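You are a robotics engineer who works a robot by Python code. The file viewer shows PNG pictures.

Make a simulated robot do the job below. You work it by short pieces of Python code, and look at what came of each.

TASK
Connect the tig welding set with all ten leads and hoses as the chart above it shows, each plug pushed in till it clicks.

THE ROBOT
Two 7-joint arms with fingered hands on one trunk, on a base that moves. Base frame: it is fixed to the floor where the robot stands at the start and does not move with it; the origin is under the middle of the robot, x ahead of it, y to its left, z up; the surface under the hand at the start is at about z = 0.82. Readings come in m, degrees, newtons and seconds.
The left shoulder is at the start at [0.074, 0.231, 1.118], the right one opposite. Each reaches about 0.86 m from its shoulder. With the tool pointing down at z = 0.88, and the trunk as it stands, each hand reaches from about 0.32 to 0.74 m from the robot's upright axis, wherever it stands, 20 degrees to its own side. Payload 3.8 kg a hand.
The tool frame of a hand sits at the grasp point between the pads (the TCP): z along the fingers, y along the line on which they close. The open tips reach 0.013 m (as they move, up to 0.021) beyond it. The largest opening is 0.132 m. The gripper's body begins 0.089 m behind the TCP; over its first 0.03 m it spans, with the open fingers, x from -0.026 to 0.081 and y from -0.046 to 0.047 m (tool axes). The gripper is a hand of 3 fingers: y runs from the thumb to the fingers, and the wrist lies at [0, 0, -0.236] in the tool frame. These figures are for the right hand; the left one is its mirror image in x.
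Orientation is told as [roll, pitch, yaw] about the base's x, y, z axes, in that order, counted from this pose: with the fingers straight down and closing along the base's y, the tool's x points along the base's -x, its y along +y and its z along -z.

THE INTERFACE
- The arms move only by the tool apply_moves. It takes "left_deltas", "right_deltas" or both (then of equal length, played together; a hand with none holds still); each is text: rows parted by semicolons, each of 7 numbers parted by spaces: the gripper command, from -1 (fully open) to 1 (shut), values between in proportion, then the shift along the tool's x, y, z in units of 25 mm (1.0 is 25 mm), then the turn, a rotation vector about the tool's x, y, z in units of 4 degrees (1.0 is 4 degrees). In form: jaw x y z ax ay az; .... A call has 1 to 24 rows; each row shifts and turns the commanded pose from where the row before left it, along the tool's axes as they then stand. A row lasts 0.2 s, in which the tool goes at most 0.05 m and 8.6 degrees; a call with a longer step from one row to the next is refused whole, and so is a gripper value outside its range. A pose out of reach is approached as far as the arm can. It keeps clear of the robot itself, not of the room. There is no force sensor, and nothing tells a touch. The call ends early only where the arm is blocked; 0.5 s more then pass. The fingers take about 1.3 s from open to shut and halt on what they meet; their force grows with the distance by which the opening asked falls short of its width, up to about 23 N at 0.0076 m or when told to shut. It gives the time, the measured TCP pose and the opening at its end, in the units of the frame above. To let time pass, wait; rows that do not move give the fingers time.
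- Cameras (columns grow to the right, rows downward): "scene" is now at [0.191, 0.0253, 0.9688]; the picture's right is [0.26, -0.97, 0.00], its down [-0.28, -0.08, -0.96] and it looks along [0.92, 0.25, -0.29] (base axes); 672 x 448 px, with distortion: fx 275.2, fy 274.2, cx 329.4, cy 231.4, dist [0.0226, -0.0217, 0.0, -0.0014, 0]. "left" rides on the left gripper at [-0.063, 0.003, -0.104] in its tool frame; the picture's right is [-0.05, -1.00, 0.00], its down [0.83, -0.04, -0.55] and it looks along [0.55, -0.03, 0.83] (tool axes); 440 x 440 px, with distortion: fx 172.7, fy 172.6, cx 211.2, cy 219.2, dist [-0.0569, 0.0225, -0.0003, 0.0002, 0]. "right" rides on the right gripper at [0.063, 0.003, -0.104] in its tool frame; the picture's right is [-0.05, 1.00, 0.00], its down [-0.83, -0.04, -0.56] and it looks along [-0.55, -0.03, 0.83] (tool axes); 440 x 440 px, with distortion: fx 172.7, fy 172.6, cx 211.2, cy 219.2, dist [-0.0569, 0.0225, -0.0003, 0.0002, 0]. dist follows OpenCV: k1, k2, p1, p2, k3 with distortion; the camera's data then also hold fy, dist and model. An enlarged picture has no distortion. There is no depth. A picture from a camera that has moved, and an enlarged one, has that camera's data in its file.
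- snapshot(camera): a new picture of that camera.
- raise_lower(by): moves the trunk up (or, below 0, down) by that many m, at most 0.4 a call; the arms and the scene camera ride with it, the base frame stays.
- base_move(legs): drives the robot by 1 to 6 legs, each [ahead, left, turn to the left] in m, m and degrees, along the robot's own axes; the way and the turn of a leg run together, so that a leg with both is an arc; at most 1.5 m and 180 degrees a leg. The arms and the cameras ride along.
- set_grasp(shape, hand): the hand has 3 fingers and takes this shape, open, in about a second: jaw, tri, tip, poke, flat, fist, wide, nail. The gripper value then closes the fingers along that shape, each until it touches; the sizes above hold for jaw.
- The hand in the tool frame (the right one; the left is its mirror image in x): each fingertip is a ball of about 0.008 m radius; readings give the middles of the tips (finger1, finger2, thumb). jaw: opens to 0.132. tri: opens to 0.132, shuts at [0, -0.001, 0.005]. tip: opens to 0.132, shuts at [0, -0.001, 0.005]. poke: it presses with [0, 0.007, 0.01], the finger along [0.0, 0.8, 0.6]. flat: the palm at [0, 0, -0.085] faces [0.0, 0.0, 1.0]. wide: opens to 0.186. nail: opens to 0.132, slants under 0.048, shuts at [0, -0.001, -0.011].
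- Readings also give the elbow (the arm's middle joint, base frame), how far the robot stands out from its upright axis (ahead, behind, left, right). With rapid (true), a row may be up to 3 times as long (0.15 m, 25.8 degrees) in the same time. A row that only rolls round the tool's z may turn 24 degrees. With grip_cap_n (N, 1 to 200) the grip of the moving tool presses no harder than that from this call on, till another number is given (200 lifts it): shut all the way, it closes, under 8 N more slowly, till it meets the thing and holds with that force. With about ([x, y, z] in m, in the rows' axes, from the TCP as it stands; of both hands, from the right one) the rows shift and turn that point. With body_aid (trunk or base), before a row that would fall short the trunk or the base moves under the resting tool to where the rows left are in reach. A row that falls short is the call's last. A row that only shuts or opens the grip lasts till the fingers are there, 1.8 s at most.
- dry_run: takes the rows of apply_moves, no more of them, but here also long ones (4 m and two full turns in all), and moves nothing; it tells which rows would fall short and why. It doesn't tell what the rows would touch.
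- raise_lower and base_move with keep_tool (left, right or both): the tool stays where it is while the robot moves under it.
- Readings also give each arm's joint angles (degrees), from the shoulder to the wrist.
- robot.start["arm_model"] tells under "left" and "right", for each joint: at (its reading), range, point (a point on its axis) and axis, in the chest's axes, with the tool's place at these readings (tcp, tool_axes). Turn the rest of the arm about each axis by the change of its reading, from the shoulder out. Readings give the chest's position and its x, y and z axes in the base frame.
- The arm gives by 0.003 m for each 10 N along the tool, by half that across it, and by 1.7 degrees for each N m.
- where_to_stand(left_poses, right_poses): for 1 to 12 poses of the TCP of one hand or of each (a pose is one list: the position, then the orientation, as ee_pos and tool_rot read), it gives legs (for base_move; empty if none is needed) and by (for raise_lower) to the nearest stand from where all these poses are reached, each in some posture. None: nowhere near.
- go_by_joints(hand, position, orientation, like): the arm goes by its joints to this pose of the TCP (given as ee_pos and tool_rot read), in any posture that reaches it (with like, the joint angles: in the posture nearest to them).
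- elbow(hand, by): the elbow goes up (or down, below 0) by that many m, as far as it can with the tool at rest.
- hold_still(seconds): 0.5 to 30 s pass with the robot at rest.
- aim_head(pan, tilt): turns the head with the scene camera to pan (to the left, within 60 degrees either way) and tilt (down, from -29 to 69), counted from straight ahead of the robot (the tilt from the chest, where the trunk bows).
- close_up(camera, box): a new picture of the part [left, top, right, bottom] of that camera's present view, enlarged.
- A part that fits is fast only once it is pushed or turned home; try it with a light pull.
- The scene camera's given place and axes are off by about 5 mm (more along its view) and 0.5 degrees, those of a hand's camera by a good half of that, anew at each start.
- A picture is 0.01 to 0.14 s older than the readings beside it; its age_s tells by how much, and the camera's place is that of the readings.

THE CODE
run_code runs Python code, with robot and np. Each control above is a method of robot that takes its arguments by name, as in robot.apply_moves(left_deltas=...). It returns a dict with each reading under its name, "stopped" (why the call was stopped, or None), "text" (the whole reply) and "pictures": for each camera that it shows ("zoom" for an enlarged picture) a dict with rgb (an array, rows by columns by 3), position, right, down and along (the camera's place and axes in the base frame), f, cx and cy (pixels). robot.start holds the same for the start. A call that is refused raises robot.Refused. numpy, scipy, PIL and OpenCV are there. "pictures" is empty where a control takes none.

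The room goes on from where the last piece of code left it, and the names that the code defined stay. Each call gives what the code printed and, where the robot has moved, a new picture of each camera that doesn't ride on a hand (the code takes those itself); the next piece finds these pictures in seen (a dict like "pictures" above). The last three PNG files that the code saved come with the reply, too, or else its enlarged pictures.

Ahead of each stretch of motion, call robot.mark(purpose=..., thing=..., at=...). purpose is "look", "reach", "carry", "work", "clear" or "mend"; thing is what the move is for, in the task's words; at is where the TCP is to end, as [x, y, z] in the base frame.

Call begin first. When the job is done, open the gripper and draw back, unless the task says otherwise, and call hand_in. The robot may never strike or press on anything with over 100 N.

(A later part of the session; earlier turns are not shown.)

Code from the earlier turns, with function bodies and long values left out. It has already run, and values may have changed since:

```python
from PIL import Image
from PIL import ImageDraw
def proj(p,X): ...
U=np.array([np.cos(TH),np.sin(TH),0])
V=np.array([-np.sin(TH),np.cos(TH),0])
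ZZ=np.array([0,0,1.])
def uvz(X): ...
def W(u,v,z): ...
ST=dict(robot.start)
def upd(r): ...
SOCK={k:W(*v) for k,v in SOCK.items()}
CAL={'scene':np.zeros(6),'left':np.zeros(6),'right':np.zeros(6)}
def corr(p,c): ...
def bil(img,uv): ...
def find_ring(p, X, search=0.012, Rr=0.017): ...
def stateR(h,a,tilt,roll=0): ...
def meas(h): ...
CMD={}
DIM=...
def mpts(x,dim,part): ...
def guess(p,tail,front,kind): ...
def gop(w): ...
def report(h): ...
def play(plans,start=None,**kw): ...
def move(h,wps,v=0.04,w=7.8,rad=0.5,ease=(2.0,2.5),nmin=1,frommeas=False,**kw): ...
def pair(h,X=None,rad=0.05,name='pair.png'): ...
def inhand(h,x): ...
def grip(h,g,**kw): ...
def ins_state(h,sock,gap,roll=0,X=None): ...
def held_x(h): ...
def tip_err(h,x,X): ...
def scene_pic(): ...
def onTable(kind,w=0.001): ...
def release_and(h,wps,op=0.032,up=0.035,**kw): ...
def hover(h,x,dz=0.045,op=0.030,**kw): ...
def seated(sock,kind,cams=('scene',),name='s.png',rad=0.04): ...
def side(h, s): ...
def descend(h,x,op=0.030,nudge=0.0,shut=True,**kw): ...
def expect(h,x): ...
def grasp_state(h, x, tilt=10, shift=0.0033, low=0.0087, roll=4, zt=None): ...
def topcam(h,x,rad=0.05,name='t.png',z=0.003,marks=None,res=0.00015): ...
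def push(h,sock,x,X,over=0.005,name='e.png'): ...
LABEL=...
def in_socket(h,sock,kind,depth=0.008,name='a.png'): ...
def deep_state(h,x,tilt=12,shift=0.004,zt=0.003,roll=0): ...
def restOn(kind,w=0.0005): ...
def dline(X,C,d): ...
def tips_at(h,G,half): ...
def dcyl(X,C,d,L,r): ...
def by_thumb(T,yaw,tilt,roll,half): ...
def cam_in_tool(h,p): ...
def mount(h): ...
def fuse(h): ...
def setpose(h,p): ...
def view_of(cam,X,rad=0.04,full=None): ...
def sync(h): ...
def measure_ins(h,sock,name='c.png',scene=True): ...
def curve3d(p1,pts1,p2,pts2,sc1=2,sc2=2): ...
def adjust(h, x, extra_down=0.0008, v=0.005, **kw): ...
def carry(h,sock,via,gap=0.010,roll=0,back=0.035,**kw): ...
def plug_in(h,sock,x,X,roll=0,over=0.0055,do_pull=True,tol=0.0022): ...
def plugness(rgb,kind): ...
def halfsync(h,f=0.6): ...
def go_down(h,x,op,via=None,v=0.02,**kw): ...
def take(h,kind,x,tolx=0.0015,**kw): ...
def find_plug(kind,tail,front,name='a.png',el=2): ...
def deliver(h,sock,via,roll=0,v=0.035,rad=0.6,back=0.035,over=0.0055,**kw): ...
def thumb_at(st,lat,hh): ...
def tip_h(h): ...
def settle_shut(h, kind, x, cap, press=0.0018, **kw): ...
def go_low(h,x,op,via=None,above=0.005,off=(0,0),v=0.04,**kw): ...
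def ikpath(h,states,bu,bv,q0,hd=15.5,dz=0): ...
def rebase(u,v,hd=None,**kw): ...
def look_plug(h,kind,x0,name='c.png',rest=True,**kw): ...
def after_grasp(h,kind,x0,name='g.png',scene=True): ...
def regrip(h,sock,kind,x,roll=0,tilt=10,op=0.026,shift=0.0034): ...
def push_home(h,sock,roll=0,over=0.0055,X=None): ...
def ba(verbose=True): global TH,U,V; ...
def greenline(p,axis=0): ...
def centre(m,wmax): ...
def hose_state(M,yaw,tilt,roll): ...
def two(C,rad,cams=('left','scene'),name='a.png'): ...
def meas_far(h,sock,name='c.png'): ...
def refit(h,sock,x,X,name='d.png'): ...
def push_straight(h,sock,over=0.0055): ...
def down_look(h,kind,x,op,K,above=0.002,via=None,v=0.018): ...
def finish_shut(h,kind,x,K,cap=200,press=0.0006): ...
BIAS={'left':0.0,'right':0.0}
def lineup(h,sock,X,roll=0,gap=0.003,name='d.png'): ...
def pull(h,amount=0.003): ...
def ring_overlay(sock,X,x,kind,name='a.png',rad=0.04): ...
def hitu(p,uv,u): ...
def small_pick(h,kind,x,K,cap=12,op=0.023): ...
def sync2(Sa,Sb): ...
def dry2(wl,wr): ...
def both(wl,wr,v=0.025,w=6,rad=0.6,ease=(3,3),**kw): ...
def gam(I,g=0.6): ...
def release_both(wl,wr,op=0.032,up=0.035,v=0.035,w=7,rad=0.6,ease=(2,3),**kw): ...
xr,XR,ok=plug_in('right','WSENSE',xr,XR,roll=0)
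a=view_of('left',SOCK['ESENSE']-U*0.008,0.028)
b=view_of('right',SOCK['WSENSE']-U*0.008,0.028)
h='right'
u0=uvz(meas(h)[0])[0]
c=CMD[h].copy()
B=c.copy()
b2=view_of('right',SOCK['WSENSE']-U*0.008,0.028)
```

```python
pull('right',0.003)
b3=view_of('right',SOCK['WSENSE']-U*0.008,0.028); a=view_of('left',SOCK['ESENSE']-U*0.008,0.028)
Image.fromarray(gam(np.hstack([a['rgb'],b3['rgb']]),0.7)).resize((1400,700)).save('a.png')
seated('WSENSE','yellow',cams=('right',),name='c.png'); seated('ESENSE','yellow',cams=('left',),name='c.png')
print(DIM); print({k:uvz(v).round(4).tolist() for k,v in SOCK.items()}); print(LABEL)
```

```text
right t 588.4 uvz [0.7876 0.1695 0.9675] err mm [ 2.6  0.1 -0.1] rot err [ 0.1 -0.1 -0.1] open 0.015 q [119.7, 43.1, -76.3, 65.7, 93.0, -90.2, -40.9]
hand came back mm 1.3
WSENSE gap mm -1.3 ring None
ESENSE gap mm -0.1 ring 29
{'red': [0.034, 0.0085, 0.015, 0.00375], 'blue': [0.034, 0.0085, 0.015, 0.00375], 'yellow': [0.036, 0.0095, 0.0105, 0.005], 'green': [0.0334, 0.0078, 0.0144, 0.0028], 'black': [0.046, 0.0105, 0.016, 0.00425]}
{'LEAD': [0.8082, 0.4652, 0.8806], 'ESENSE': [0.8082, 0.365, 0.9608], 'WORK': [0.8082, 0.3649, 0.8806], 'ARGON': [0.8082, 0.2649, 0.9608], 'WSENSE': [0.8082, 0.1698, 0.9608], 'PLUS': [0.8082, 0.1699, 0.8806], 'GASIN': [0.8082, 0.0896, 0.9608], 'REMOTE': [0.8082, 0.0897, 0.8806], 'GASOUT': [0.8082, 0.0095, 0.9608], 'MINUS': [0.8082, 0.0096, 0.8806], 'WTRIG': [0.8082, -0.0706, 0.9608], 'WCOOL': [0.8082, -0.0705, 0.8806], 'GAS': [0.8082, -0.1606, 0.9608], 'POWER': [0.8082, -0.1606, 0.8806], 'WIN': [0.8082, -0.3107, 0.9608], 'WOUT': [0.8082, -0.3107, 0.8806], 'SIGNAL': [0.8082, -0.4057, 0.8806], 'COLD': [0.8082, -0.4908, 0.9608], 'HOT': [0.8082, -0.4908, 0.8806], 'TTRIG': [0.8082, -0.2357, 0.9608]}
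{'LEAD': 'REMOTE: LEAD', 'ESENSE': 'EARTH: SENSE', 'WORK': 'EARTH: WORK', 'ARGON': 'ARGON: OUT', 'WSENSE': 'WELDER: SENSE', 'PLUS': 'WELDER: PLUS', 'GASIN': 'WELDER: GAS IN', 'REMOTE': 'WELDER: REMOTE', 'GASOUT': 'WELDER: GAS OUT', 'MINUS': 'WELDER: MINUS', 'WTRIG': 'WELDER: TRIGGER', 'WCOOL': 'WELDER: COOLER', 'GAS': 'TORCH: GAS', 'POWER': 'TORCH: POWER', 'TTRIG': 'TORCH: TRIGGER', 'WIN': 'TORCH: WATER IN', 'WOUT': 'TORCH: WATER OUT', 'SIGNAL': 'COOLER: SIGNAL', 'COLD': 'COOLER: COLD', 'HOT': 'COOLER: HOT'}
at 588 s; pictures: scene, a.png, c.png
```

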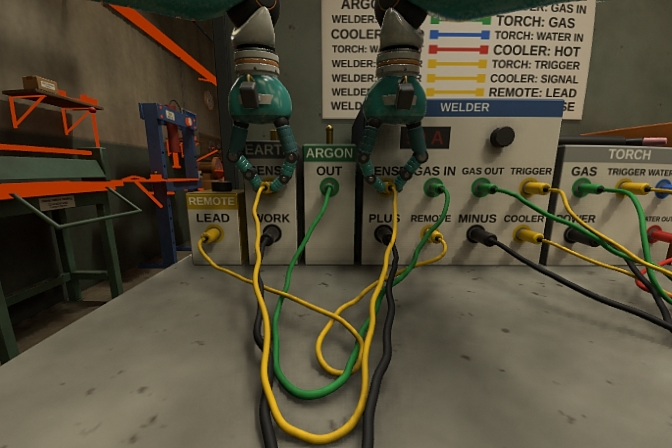

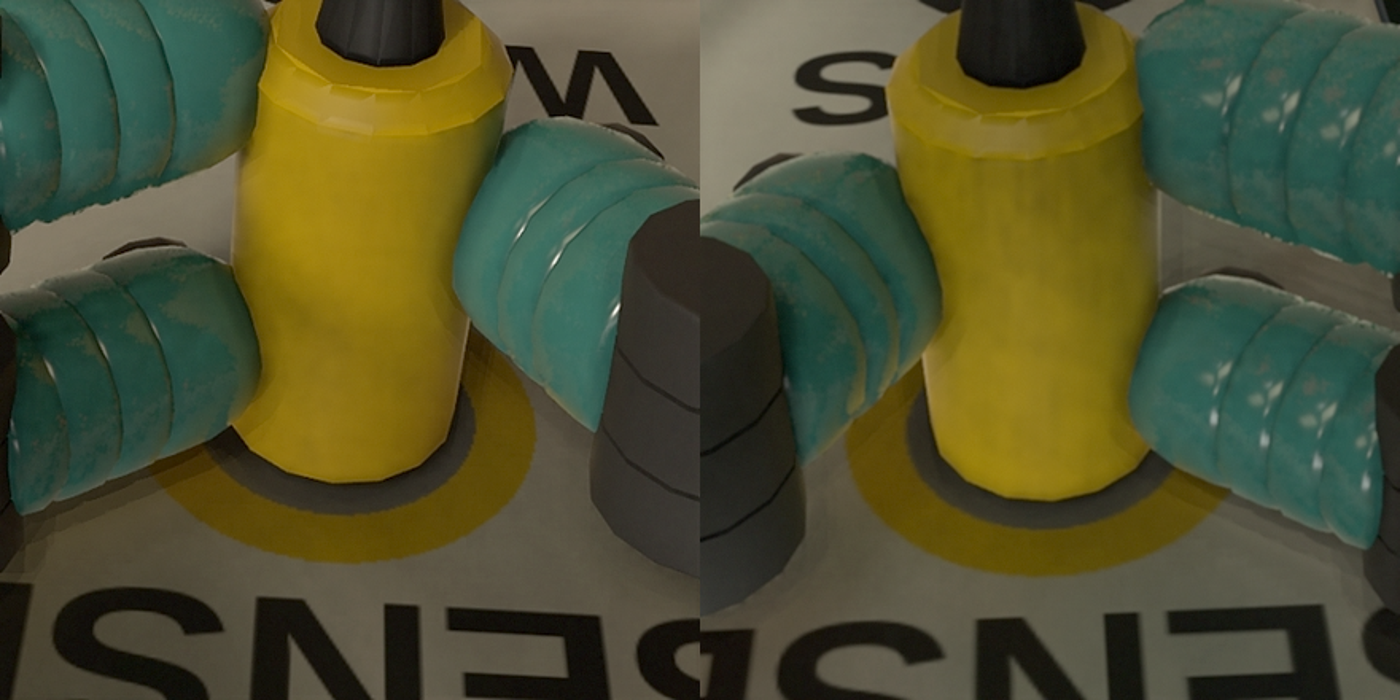

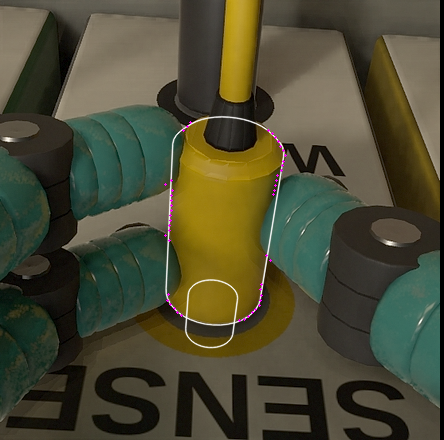

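```python
g=gop(0.05)
wl=[[0.735,0.37,1.05,0,9,0,gop(0.034)],[0.68,0.345,1.075,0,12,0,g]]
wr=[[0.735,0.155,1.05,0,9,0,gop(0.034)],[0.68,0.05,1.075,0,12,0,g]]
dry2(wl,wr)
robot.mark(purpose="clear",thing="yellow plugs in the SENSE sockets",at=W(0.68,0.05,1.075).tolist())
release_both(wl,wr,v=0.03)
pl=fuse('left'); pr=fuse('right')
Image.fromarray(np.hstack([pl['rgb'],pr['rgb']])).resize((1540,770)).save('a.png')
```

```text
every row is in reach
left fingertips at the last pose, as now bent (base frame): [[0.547, 0.502, 1.069], [0.57, 0.508, 1.075], [0.55, 0.533, 1.073]]
right fingertips at the last pose, as now bent (base frame): [[0.623, 0.248, 1.07], [0.645, 0.254, 1.074], [0.642, 0.223, 1.072]]
left t 592.5 uvz [0.6798 0.3437 1.0761] err mm [-0.2 -1.3  1.1] rot err [-0.   0.1  0.1] open 0.0493 q [128.9, 54.0, -70.7, 91.7, 99.9, -98.7, -22.0]
right t 592.5 uvz [0.6809 0.051  1.0759] err mm [0.9 1.  0.9] rot err [ 0.2  0.2 -0.1] open 0.0496 q [124.7, 73.0, -70.2, 98.1, 101.4, -97.9, -35.1]
at 593 s; pictures: scene, a.png
```

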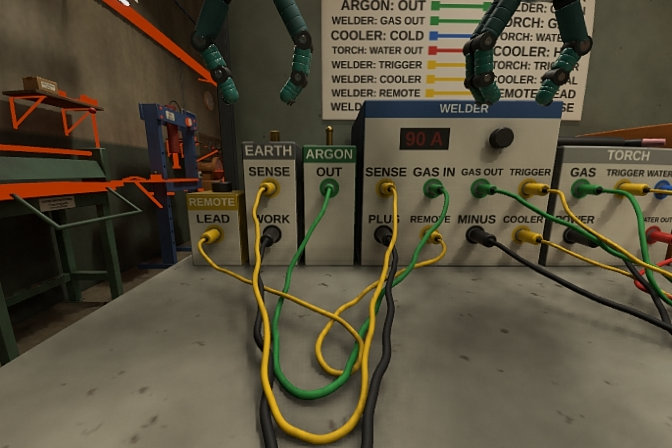

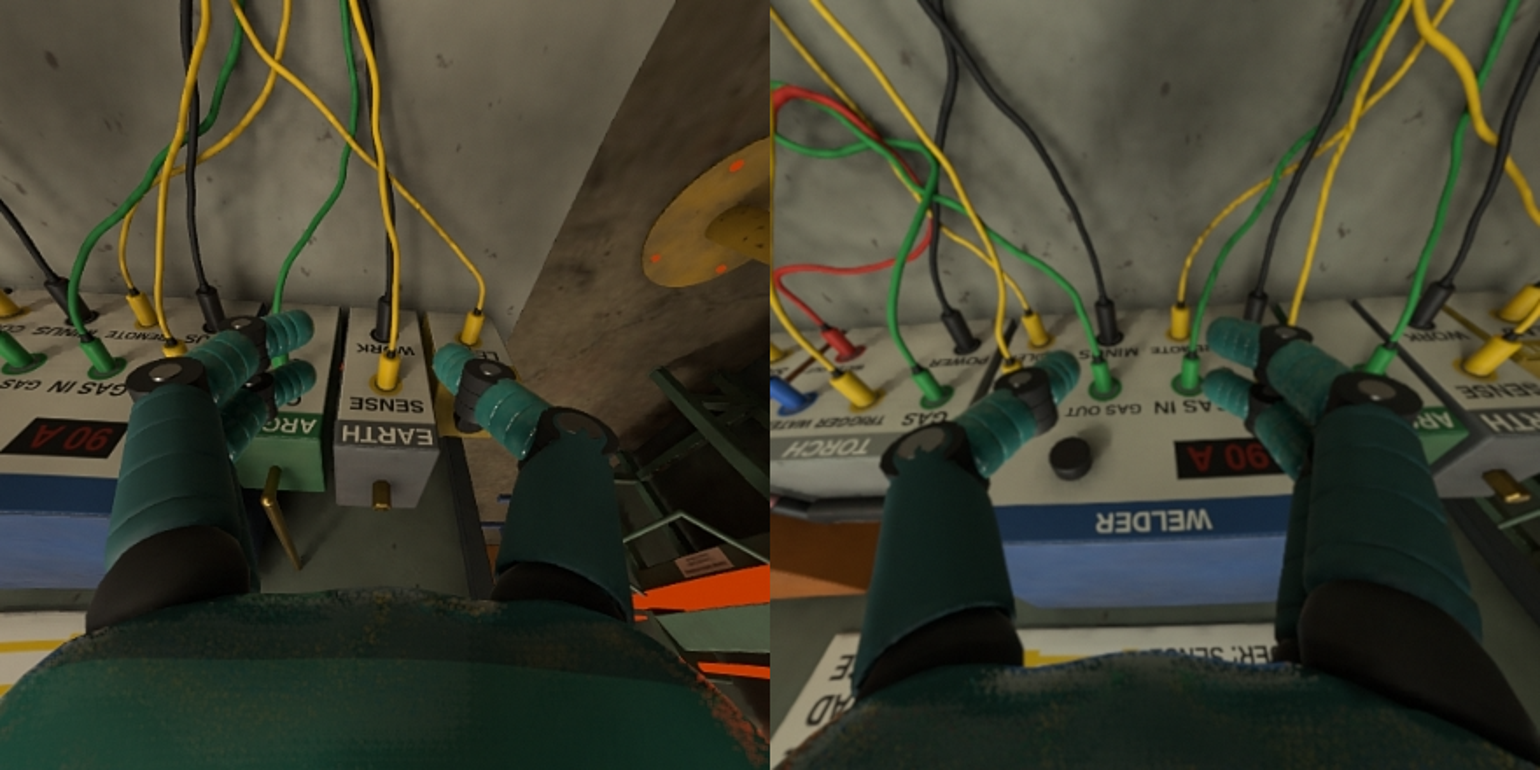

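```python
KIND={'LEAD':'yellow','ESENSE':'yellow','WORK':'black','ARGON':'green','WSENSE':'yellow','PLUS':'black','GASIN':'green','REMOTE':'yellow','GASOUT':'green','MINUS':'black','WTRIG':'yellow','WCOOL':'yellow','GAS':'green','POWER':'black','WIN':'blue','WOUT':'red','SIGNAL':'yellow','COLD':'blue','HOT':'red','TTRIG':'yellow'}
def rim(sock,cam,size=300,half=0.022):
    X=SOCK[sock]; full=robot.snapshot(camera=cam)['pictures'][cam] if cam=='scene' else fuse(cam)
    c=proj(corr(full,CAL[cam]),X); H,Wd=full['rgb'].shape[:2]
    if not(8<c[0]<Wd-8 and 8<c[1]<H-8) or (X-full['position'])@full['along']<0: return None
    p=view_of(cam,X,0.03); d=p['position']-X; dp=d-(d@U)*U; tan=np.linalg.norm(dp)/abs(d@U); e=dp/np.linalg.norm(dp); f=np.cross(U,e)
    r=find_ring(p,X,0.005); C=r[3] if r and r[2]>=20 else X
    gg=np.linspace(half,-half,size); A,B=np.meshgrid(gg,-gg,indexing='ij')
    im=np.nan_to_num(bil(p['rgb'],proj(p,C+A[...,None]*e+B[...,None]*f)))
    # radial profile on the side that faces the camera
    rs=np.arange(0.003,0.020,0.00005); ang=np.radians(np.linspace(-20,20,21))
    pts=C+(np.cos(ang)[:,None]*rs)[...,None]*e+(np.sin(ang)[:,None]*rs)[...,None]*f
    pr=np.nanmedian(bil(p['rgb'],proj(p,pts)),0)
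    return dict(im=im,rs=rs,pr=pr,tan=tan,ring=None if r is None else r[2],ppm=p['f']/np.linalg.norm(d)/1000,half=half)
from scipy.ndimage import gaussian_filter1d
def edges(m,kind):
    rs,pr=m['rs'],np.nan_to_num(m['pr']); gr=np.linalg.norm(gaussian_filter1d(pr,5,axis=0,order=1),axis=1); rb=DIM[kind][1]
    def pk(a,b):
        k=np.where((rs>a)&(rs<b))[0]; j=k[gr[k].argmax()]; return rs[j]
    r3=pk(0.0152,0.0185); r2=pk(r3-0.0058,r3-0.0036); r1=pk(0.004,r2-0.0009)
    return r1,r2,r3
def sheet(items,name,cols=5,size=300):
    T=[]
    for sock,cam in items:
        m=rim(sock,cam,size)
        if m is None: print(sock,cam,'out of view'); continue
        k=KIND[sock]; r1,r2,r3=edges(m,k); gap=(DIM[k][1]-(r1-r3+0.0167))/m['tan']
        print('%-7s %-5s %-6s tan %.2f px/mm %.1f ring %s  r %.1f %.1f %.1f  gap %.1f'%(sock,cam,k,m['tan'],m['ppm'],m['ring'],r1*1e3,r2*1e3,r3*1e3,gap*1e3))
        I=Image.fromarray(gam(m['im'],0.55)); D=ImageDraw.Draw(I); s=size/2/m['half']
        for r_,col in ((r1,(255,0,255)),(r3,(0,255,255))): D.line([(size/2-12,size/2-r_*s),(size/2+12,size/2-r_*s)],fill=col)
        D.text((3,3),'%s %s %.1f'%(sock,cam,gap*1e3),fill=(255,255,255)); T.append(np.array(I))
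    while len(T)%cols: T.append(np.zeros_like(T[0]))
    Image.fromarray(np.vstack([np.hstack(T[i:i+cols]) for i in range(0,len(T),cols)])).save(name)
sheet([(s_,'left') for s_ in ['LEAD','ESENSE','WORK','PLUS','GASIN','REMOTE','GASOUT','MINUS']]+[(s_,'right') for s_ in ['ESENSE','WORK','ARGON','GASIN','REMOTE','GASOUT','MINUS','WCOOL','GAS','POWER','TTRIG','WOUT']],'a.png')
```

```text
LEAD    left  yellow tan 1.49 px/mm 6.5 ring 40  r 8.0 11.6 15.2  gap 0.0
ESENSE  left  yellow tan 0.99 px/mm 7.2 ring 49  r 8.0 11.7 16.8  gap 1.6
WORK    left  black  tan 1.37 px/mm 7.0 ring 35  r 9.8 11.9 16.9  gap 0.7
PLUS    left  black  tan 1.58 px/mm 5.7 ring 29  r 10.6 11.5 15.2  gap -1.0
GASIN   left  green  tan 1.53 px/mm 4.1 ring 50  r 6.5 11.9 16.8  gap 0.9
REMOTE  left  yellow tan 1.80 px/mm 4.6 ring 35  r 8.0 11.8 16.8  gap 0.9
GASOUT  left  green  tan 1.84 px/mm 4.2 ring 42  r 7.5 11.9 16.8  gap 0.2
MINUS   left  black  tan 2.07 px/mm 3.7 ring 48  r 10.7 11.8 16.8  gap -0.0
ESENSE  right yellow tan 1.78 px/mm 3.1 ring 50  r 6.9 11.7 16.6  gap 1.4
WORK    right black  tan 2.01 px/mm 3.7 ring 34  r 9.8 11.7 16.5  gap 0.2
ARGON   right green  tan 1.40 px/mm 4.5 ring None  r 9.8 13.6 18.1  gap -0.5
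GASIN   right green  tan 0.98 px/mm 7.2 ring 43  r 6.4 11.9 16.7  gap 1.4
REMOTE  right yellow tan 1.36 px/mm 7.1 ring 35  r 8.3 11.6 16.7  gap 0.8
GASOUT  right green  tan 0.98 px/mm 7.2 ring 55  r 6.3 11.9 16.7  gap 1.5
MINUS   right black  tan 1.36 px/mm 7.1 ring None  r 10.1 11.7 16.7  gap 0.3
WCOOL   right yellow tan 1.47 px/mm 6.4 ring 45  r 5.5 11.6 16.6  gap 2.6
GAS     right green  tan 1.40 px/mm 5.0 ring 51  r 5.7 11.7 16.6  gap 1.4
POWER   right black  tan 1.69 px/mm 5.5 ring 53  r 10.3 11.8 16.6  gap 0.1
TTRIG   right yellow tan 1.68 px/mm 4.0 ring 39  r 7.6 11.6 16.5  gap 1.0
WOUT    right red    tan 2.20 px/mm 3.6 ring 48  r 4.2 11.7 16.6  gap 1.9
at 593 s; pictures: a.png
```

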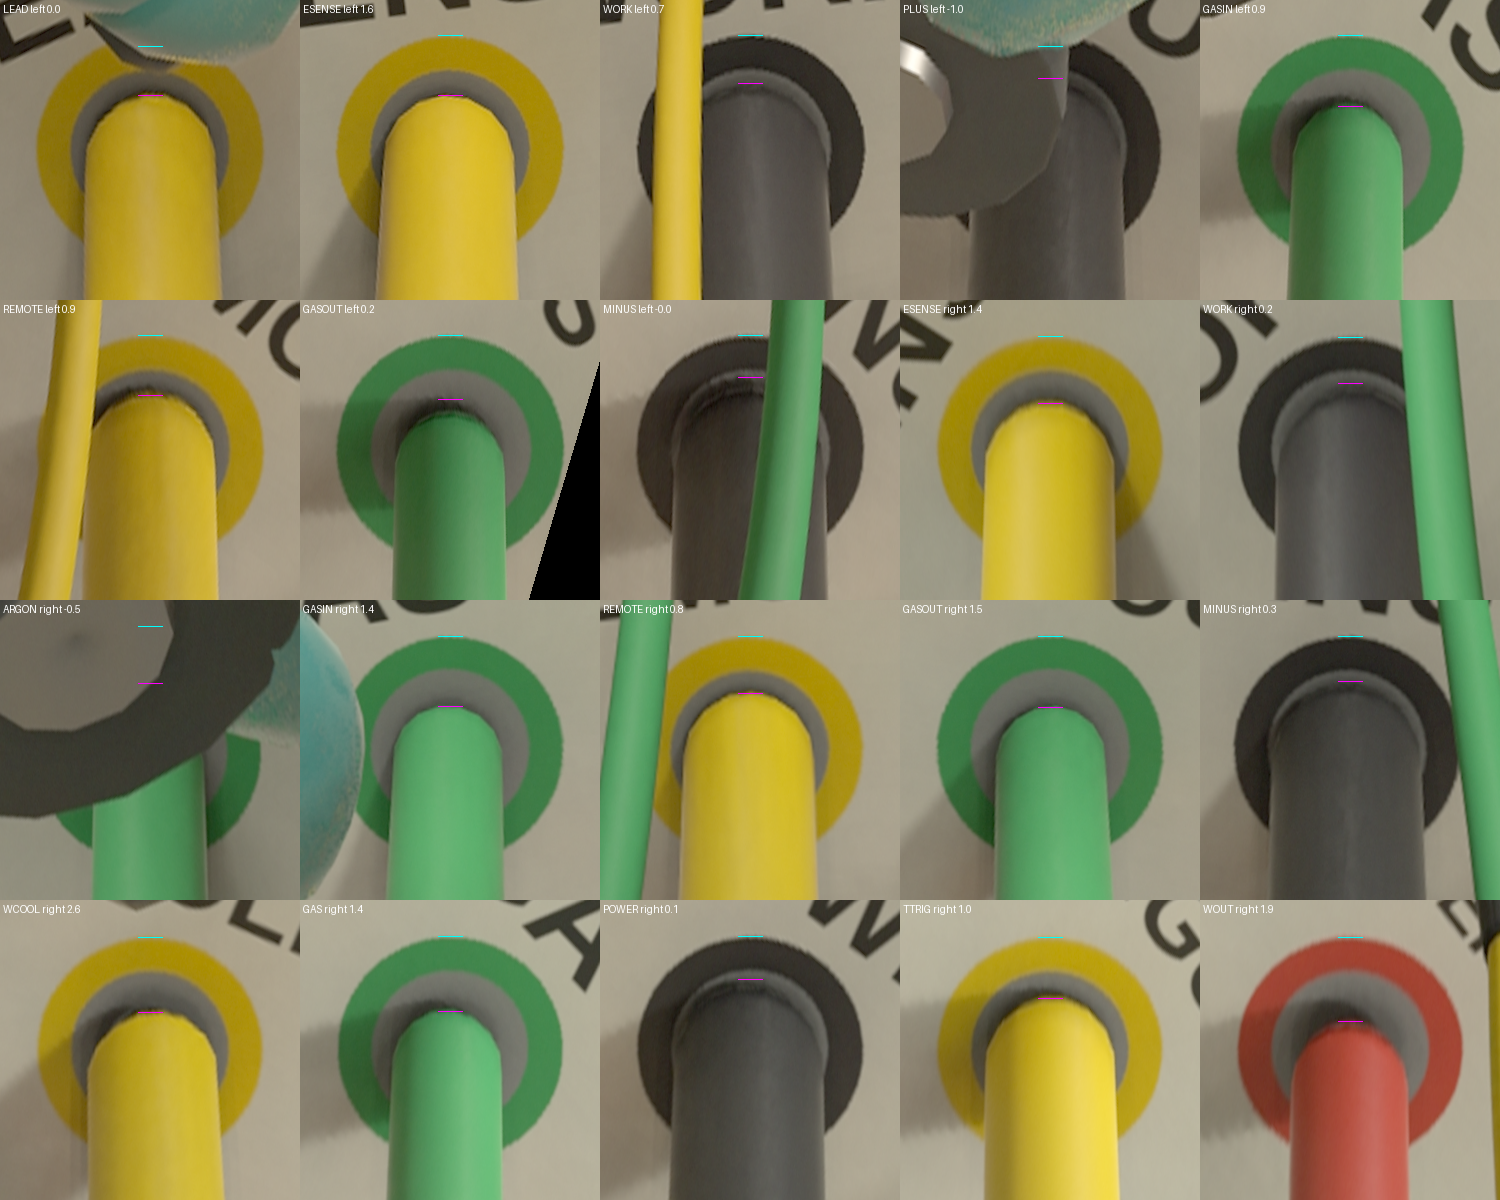

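```python
sheet([(s_,'scene') for s_ in ['LEAD','GASOUT','MINUS','WTRIG','WCOOL','GAS','POWER','TTRIG','WIN','WOUT']]+[(s_,'right') for s_ in ['WTRIG','WIN','SIGNAL','PLUS','WSENSE']]+[(s_,'left') for s_ in ['WSENSE','ARGON','WCOOL','WTRIG']],'a.png')
```

```text
LEAD    scene yellow tan 0.48 px/mm 6.9 ring 50  r 8.9 11.6 16.7  gap 1.1
GASOUT  scene green  tan 0.54 px/mm 6.4 ring 53  r 8.1 11.7 16.7  gap -0.6
MINUS   scene black  tan 0.58 px/mm 6.5 ring 48  r 10.8 11.7 16.7  gap -0.4
WTRIG   scene yellow tan 0.71 px/mm 5.9 ring 39  r 7.9 11.7 16.6  gap 2.2
WCOOL   scene yellow tan 0.74 px/mm 6.0 ring 38  r 6.9 11.6 16.7  gap 3.5
GAS     scene green  tan 0.90 px/mm 5.5 ring 50  r 6.8 11.7 16.7  gap 1.1
POWER   scene black  tan 0.92 px/mm 5.6 ring None  r 9.9 10.8 15.7  gap -0.4
TTRIG   scene yellow tan 1.06 px/mm 4.8 ring 30  r 8.0 11.7 16.7  gap 1.4
WIN     scene blue   tan 1.22 px/mm 4.5 ring 42  r 7.3 11.7 16.6  gap 0.9
WOUT    scene red    tan 1.24 px/mm 4.7 ring 33  r 5.5 11.6 15.2  gap 1.2
WTRIG   right yellow tan 1.13 px/mm 6.3 ring None  r 8.2 10.2 15.2  gap -0.2
WIN     right blue   tan 1.99 px/mm 4.1 ring 45  r 8.3 11.6 16.6  gap 0.1
SIGNAL right out of view
PLUS    right black  tan 1.46 px/mm 6.2 ring None  r 7.9 11.1 15.2  gap 0.8
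WSENSE  right yellow tan 1.11 px/mm 6.2 ring None  r 5.3 13.8 17.4  gap 4.4
WSENSE  left  yellow tan 1.27 px/mm 5.3 ring None  r 11.3 12.7 17.5  gap -0.8
ARGON   left  green  tan 1.05 px/mm 6.8 ring None  r 10.7 13.1 17.2  gap -2.3
WCOOL left out of view
WTRIG left out of view
at 593 s; pictures: a.png
```

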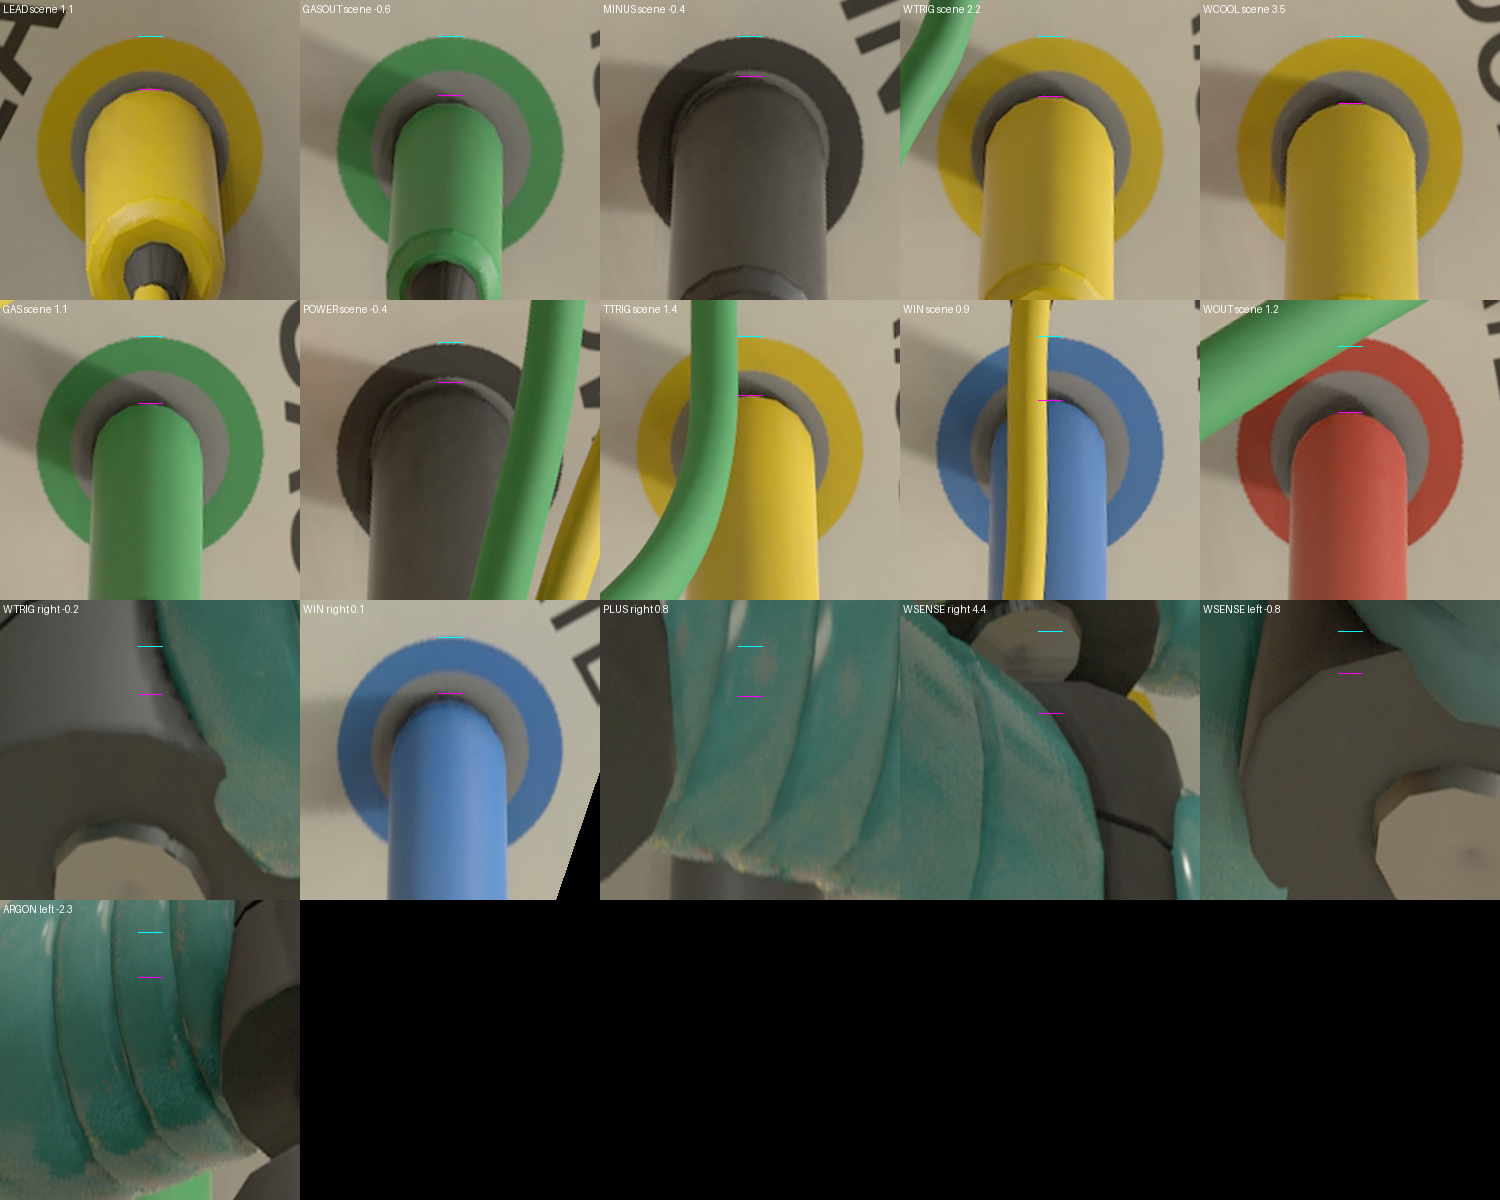

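```python
robot.mark(purpose="look",thing="plugs in the cooler",at=W(*CMD['right'][:3]).tolist())
upd(robot.aim_head(pan=-28,tilt=12))
sheet([(s_,'scene') for s_ in ['WTRIG','WCOOL','TTRIG','WIN','WOUT','SIGNAL','COLD','HOT','GAS','POWER']],'a.png')
```

```text
WTRIG   scene yellow tan 0.60 px/mm 6.4 ring 39  r 8.2 11.7 16.7  gap 2.2
WCOOL   scene yellow tan 0.64 px/mm 6.3 ring 39  r 7.2 11.7 16.7  gap 3.5
TTRIG   scene yellow tan 0.94 px/mm 5.4 ring 30  r 8.1 11.7 16.6  gap 1.4
WIN     scene blue   tan 1.10 px/mm 5.0 ring 43  r 8.4 11.7 16.6  gap 0.0
WOUT    scene red    tan 1.12 px/mm 5.0 ring 47  r 5.7 11.6 16.6  gap 2.4
SIGNAL  scene yellow tan 1.31 px/mm 4.5 ring 31  r 6.7 11.7 16.7  gap 2.1
COLD    scene blue   tan 1.47 px/mm 4.2 ring 46  r 8.7 11.7 16.6  gap -0.2
HOT     scene red    tan 1.49 px/mm 4.2 ring 40  r 8.9 11.7 16.6  gap -0.3
GAS     scene green  tan 0.79 px/mm 5.9 ring 50  r 8.9 11.7 16.7  gap -1.4
POWER   scene black  tan 0.82 px/mm 5.8 ring 29  r 10.2 11.1 16.8  gap 0.5
at 594 s; pictures: scene, a.png
```

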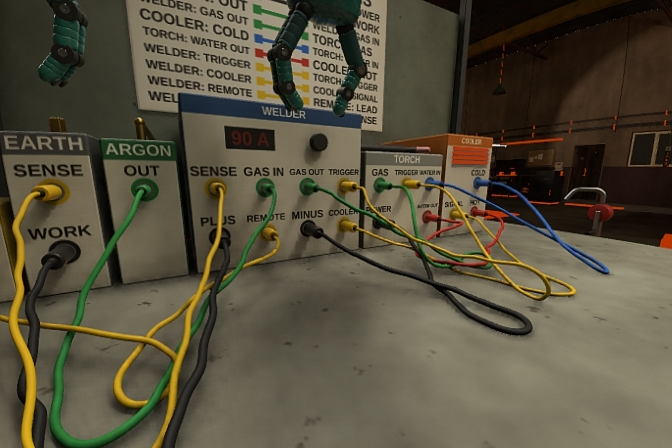

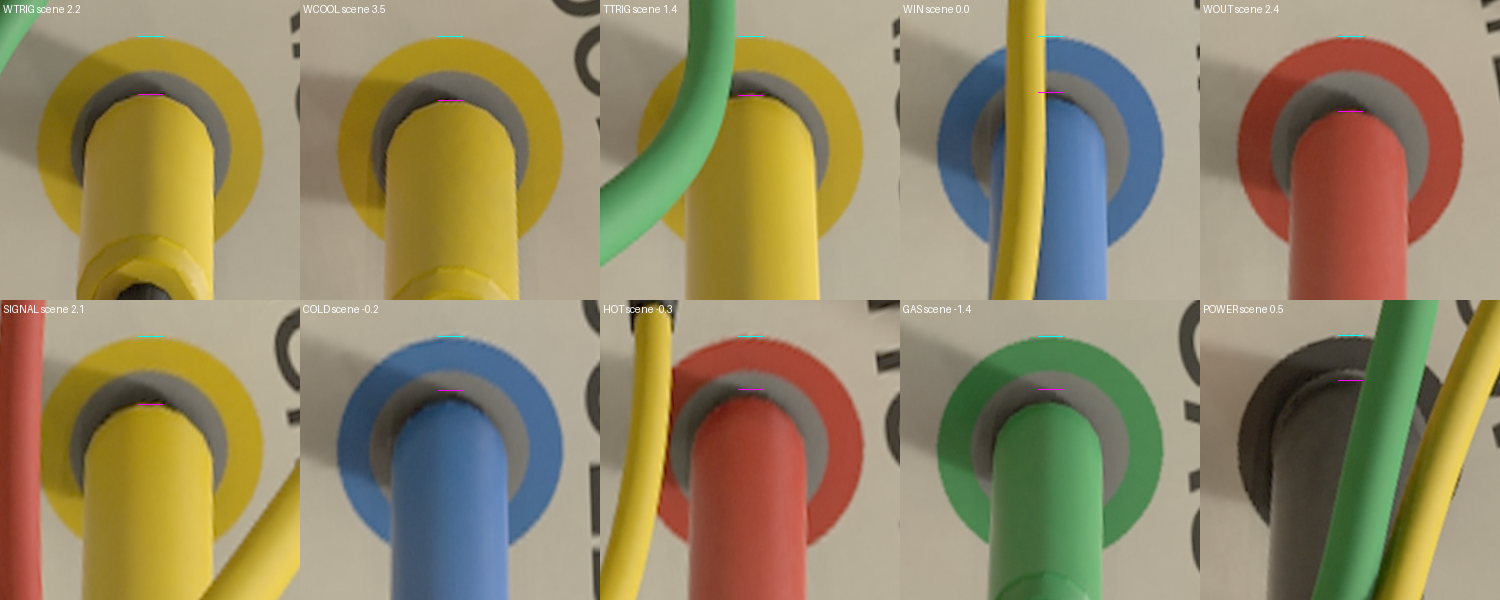

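```python
# palm as seen from the scene camera, with the model's palm plane drawn in
h='right'; P,R=meas(h); p=view_of('scene',P-R[:,2]*0.05,0.075)
Im=Image.fromarray(gam(p['rgb'],0.6)).resize((p['rgb'].shape[1]*2,p['rgb'].shape[0]*2),Image.LANCZOS); D=ImageDraw.Draw(Im)
for zz,col in ((-0.085,(255,0,255)),(-0.075,(255,255,0))):
    D.line([tuple(q*2) for q in proj(p,np.array([P+R@np.array([a_,b_,zz]) for a_,b_ in [(-.026,-.015),(-.026,.015),(.026,.015),(.026,-.015),(-.026,-.015)]]))],fill=col)
Im.save('a.png')
KN=W(0.8082,-0.0096,1.04); p=view_of('right',KN,0.04)
Im=Image.fromarray(gam(p['rgb'],0.6)).resize((880,880),Image.LANCZOS); D=ImageDraw.Draw(Im); a_=np.linspace(0,6.3,60); sc=880/p['rgb'].shape[1]
for dd,col in ((0,(0,255,0)),(0.01,(255,255,0)),(0.02,(255,0,255))):
    D.line([tuple(q*sc) for q in proj(p,KN-dd*U+0.016*(np.cos(a_)[:,None]*V+np.sin(a_)[:,None]*ZZ))],fill=col)
Im.save('b.png')
```

```text
at 594 s; pictures: a.png, b.png
```

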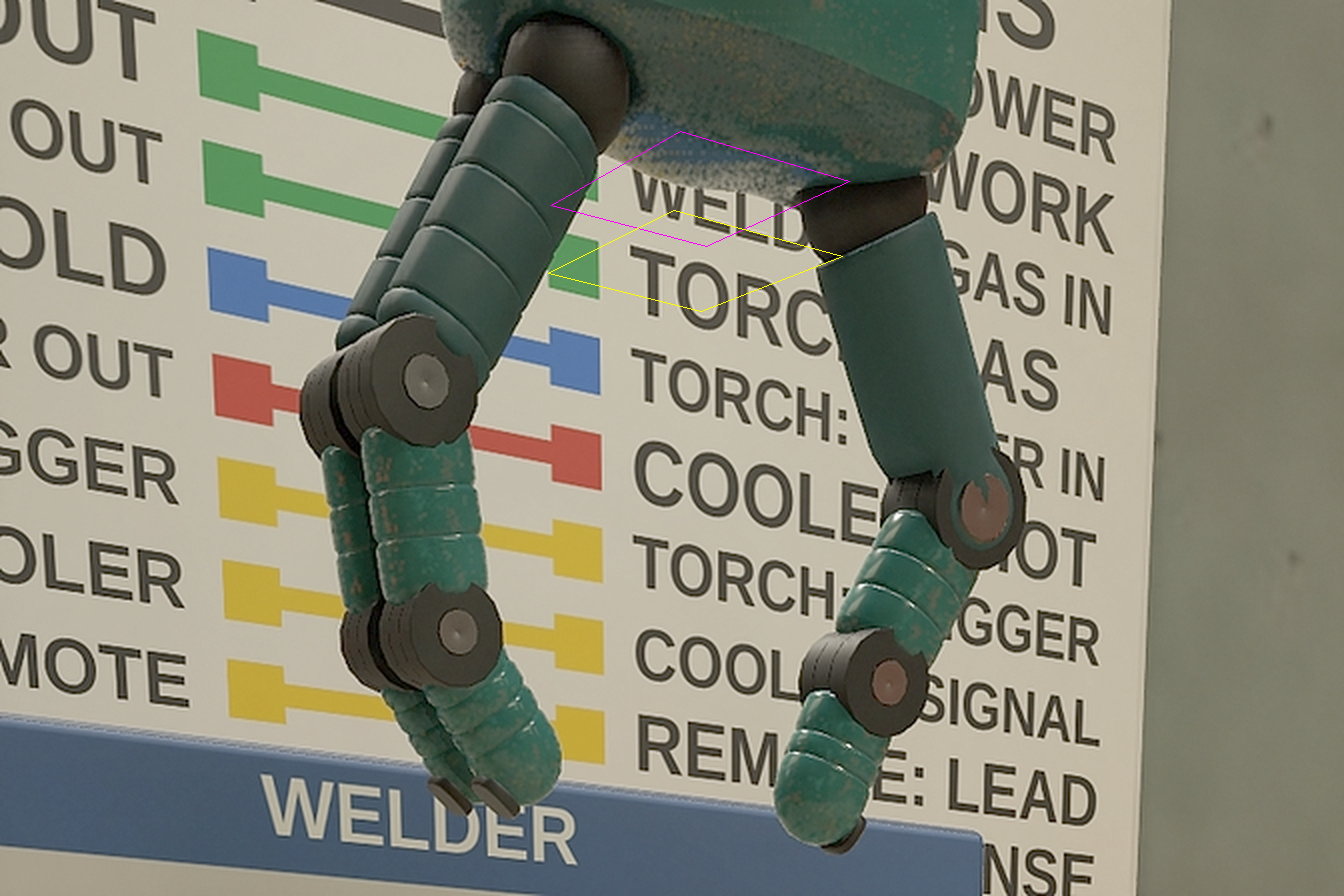

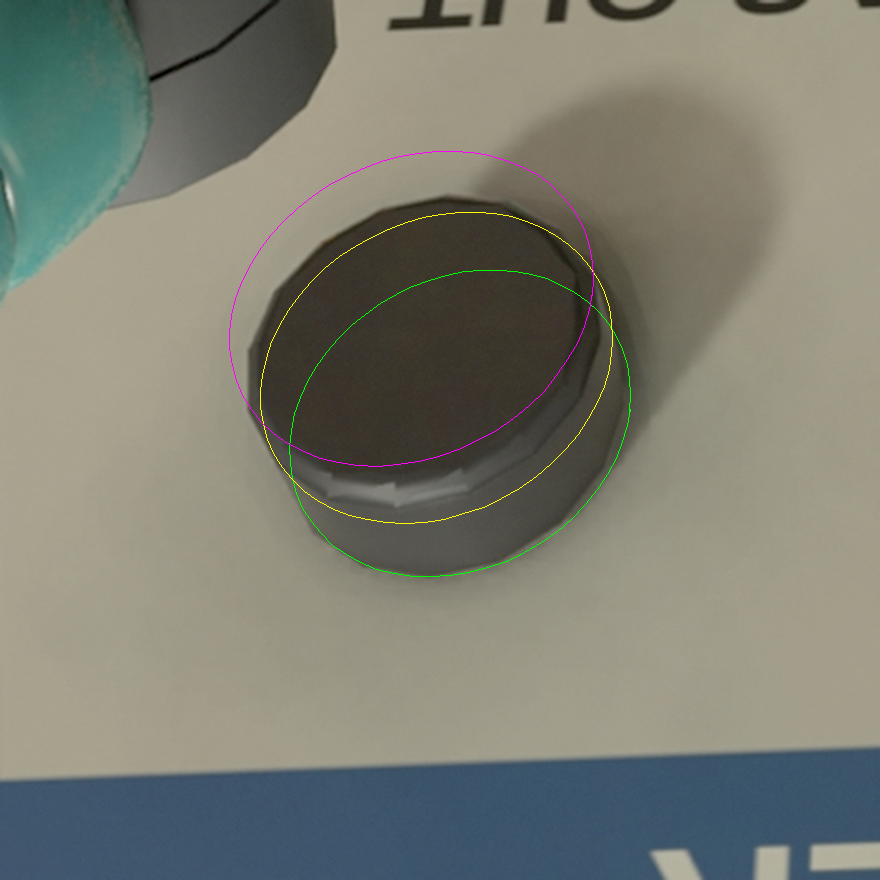

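```python
def grip_state(h,sock,tilt,gap=0.001,shift=0.004,X=None):
    Lb=DIM[KIND[sock]][0]; X=SOCK[sock] if X is None else X; R=stateR(h,0,tilt,0)
    return np.r_[uvz(X-U*(Lb/2+gap+shift)-R@np.array([0,0,0.0052])),0,tilt,0]
def back_along(h,G,d): 
    a=np.array(G[:6],float); a[:3]-=uvz(stateR(h,*G[3:6])[:,2])*d; return a
GL=grip_state('left','WTRIG',13); GR=grip_state('right','SIGNAL',12); print(GL,GR)
robot.mark(purpose="reach",thing="yellow plugs in %s and %s"%(LABEL['WTRIG'],LABEL['SIGNAL']),at=W(*GL[:3]).tolist())
rebase(0.15,-0.185)
upd(robot.aim_head(pan=8,tilt=12))
print(CMD)
sheet([(s_,'scene') for s_ in ['LEAD','ESENSE','WORK','ARGON','WSENSE','PLUS','GASIN','REMOTE','GASOUT','MINUS']]+[(s_,'right') for s_ in ['SIGNAL','WOUT','WIN','HOT','COLD']],'a.png')
pl=fuse('left'); pr=fuse('right')
Image.fromarray(np.hstack([pl['rgb'],pr['rgb']])).resize((1540,770)).save('b.png')
```

```text
[ 0.784  -0.0706  0.9658  0.     13.      0.    ] [ 0.7841 -0.4057  0.8857  0.     12.      0.    ]
base [ 0.1435 -0.171   0.    ] 15.9
{'right': array([ 0.6797, -0.3843,  1.0753, -0.1502, 11.8777,  0.1274]), 'left': array([ 0.6802, -0.0904,  1.0767,  0.0872, 11.8973,  0.0247])}
LEAD    scene yellow tan 1.34 px/mm 4.6 ring None  r 8.7 11.6 15.2  gap -0.5
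ESENSE  scene yellow tan 1.11 px/mm 5.1 ring 34  r 7.3 11.7 16.7  gap 1.9
WORK    scene black  tan 1.13 px/mm 5.0 ring 41  r 8.1 12.9 16.7  gap 2.1
ARGON   scene green  tan 0.90 px/mm 5.7 ring 56  r 6.7 11.7 16.7  gap 1.2
WSENSE  scene yellow tan 0.70 px/mm 6.2 ring 42  r 8.7 11.7 16.7  gap 1.2
PLUS    scene black  tan 0.73 px/mm 6.1 ring 52  r 10.2 11.7 16.7  gap 0.5
GASIN   scene green  tan 0.53 px/mm 6.7 ring 56  r 6.8 11.7 16.7  gap 1.8
REMOTE  scene yellow tan 0.57 px/mm 6.6 ring 48  r 8.8 11.7 16.7  gap 1.1
GASOUT  scene green  tan 0.36 px/mm 7.2 ring 59  r 7.6 11.7 16.7  gap 0.4
MINUS   scene black  tan 0.42 px/mm 7.0 ring 51  r 10.3 11.6 16.6  gap 0.2
SIGNAL  right yellow tan 1.34 px/mm 7.2 ring 49  r 6.1 11.5 16.7  gap 2.5
WOUT    right red    tan 1.39 px/mm 6.7 ring 26  r 8.8 12.1 16.9  gap -0.1
WIN     right blue   tan 1.02 px/mm 6.7 ring None  r 8.1 13.8 18.5  gap 2.1
HOT     right red    tan 1.43 px/mm 6.8 ring 38  r 6.9 11.6 16.0  gap 0.6
COLD    right blue   tan 1.08 px/mm 6.5 ring None  r 6.8 12.1 16.7  gap 1.6
at 600 s; pictures: scene, a.png, b.png
```

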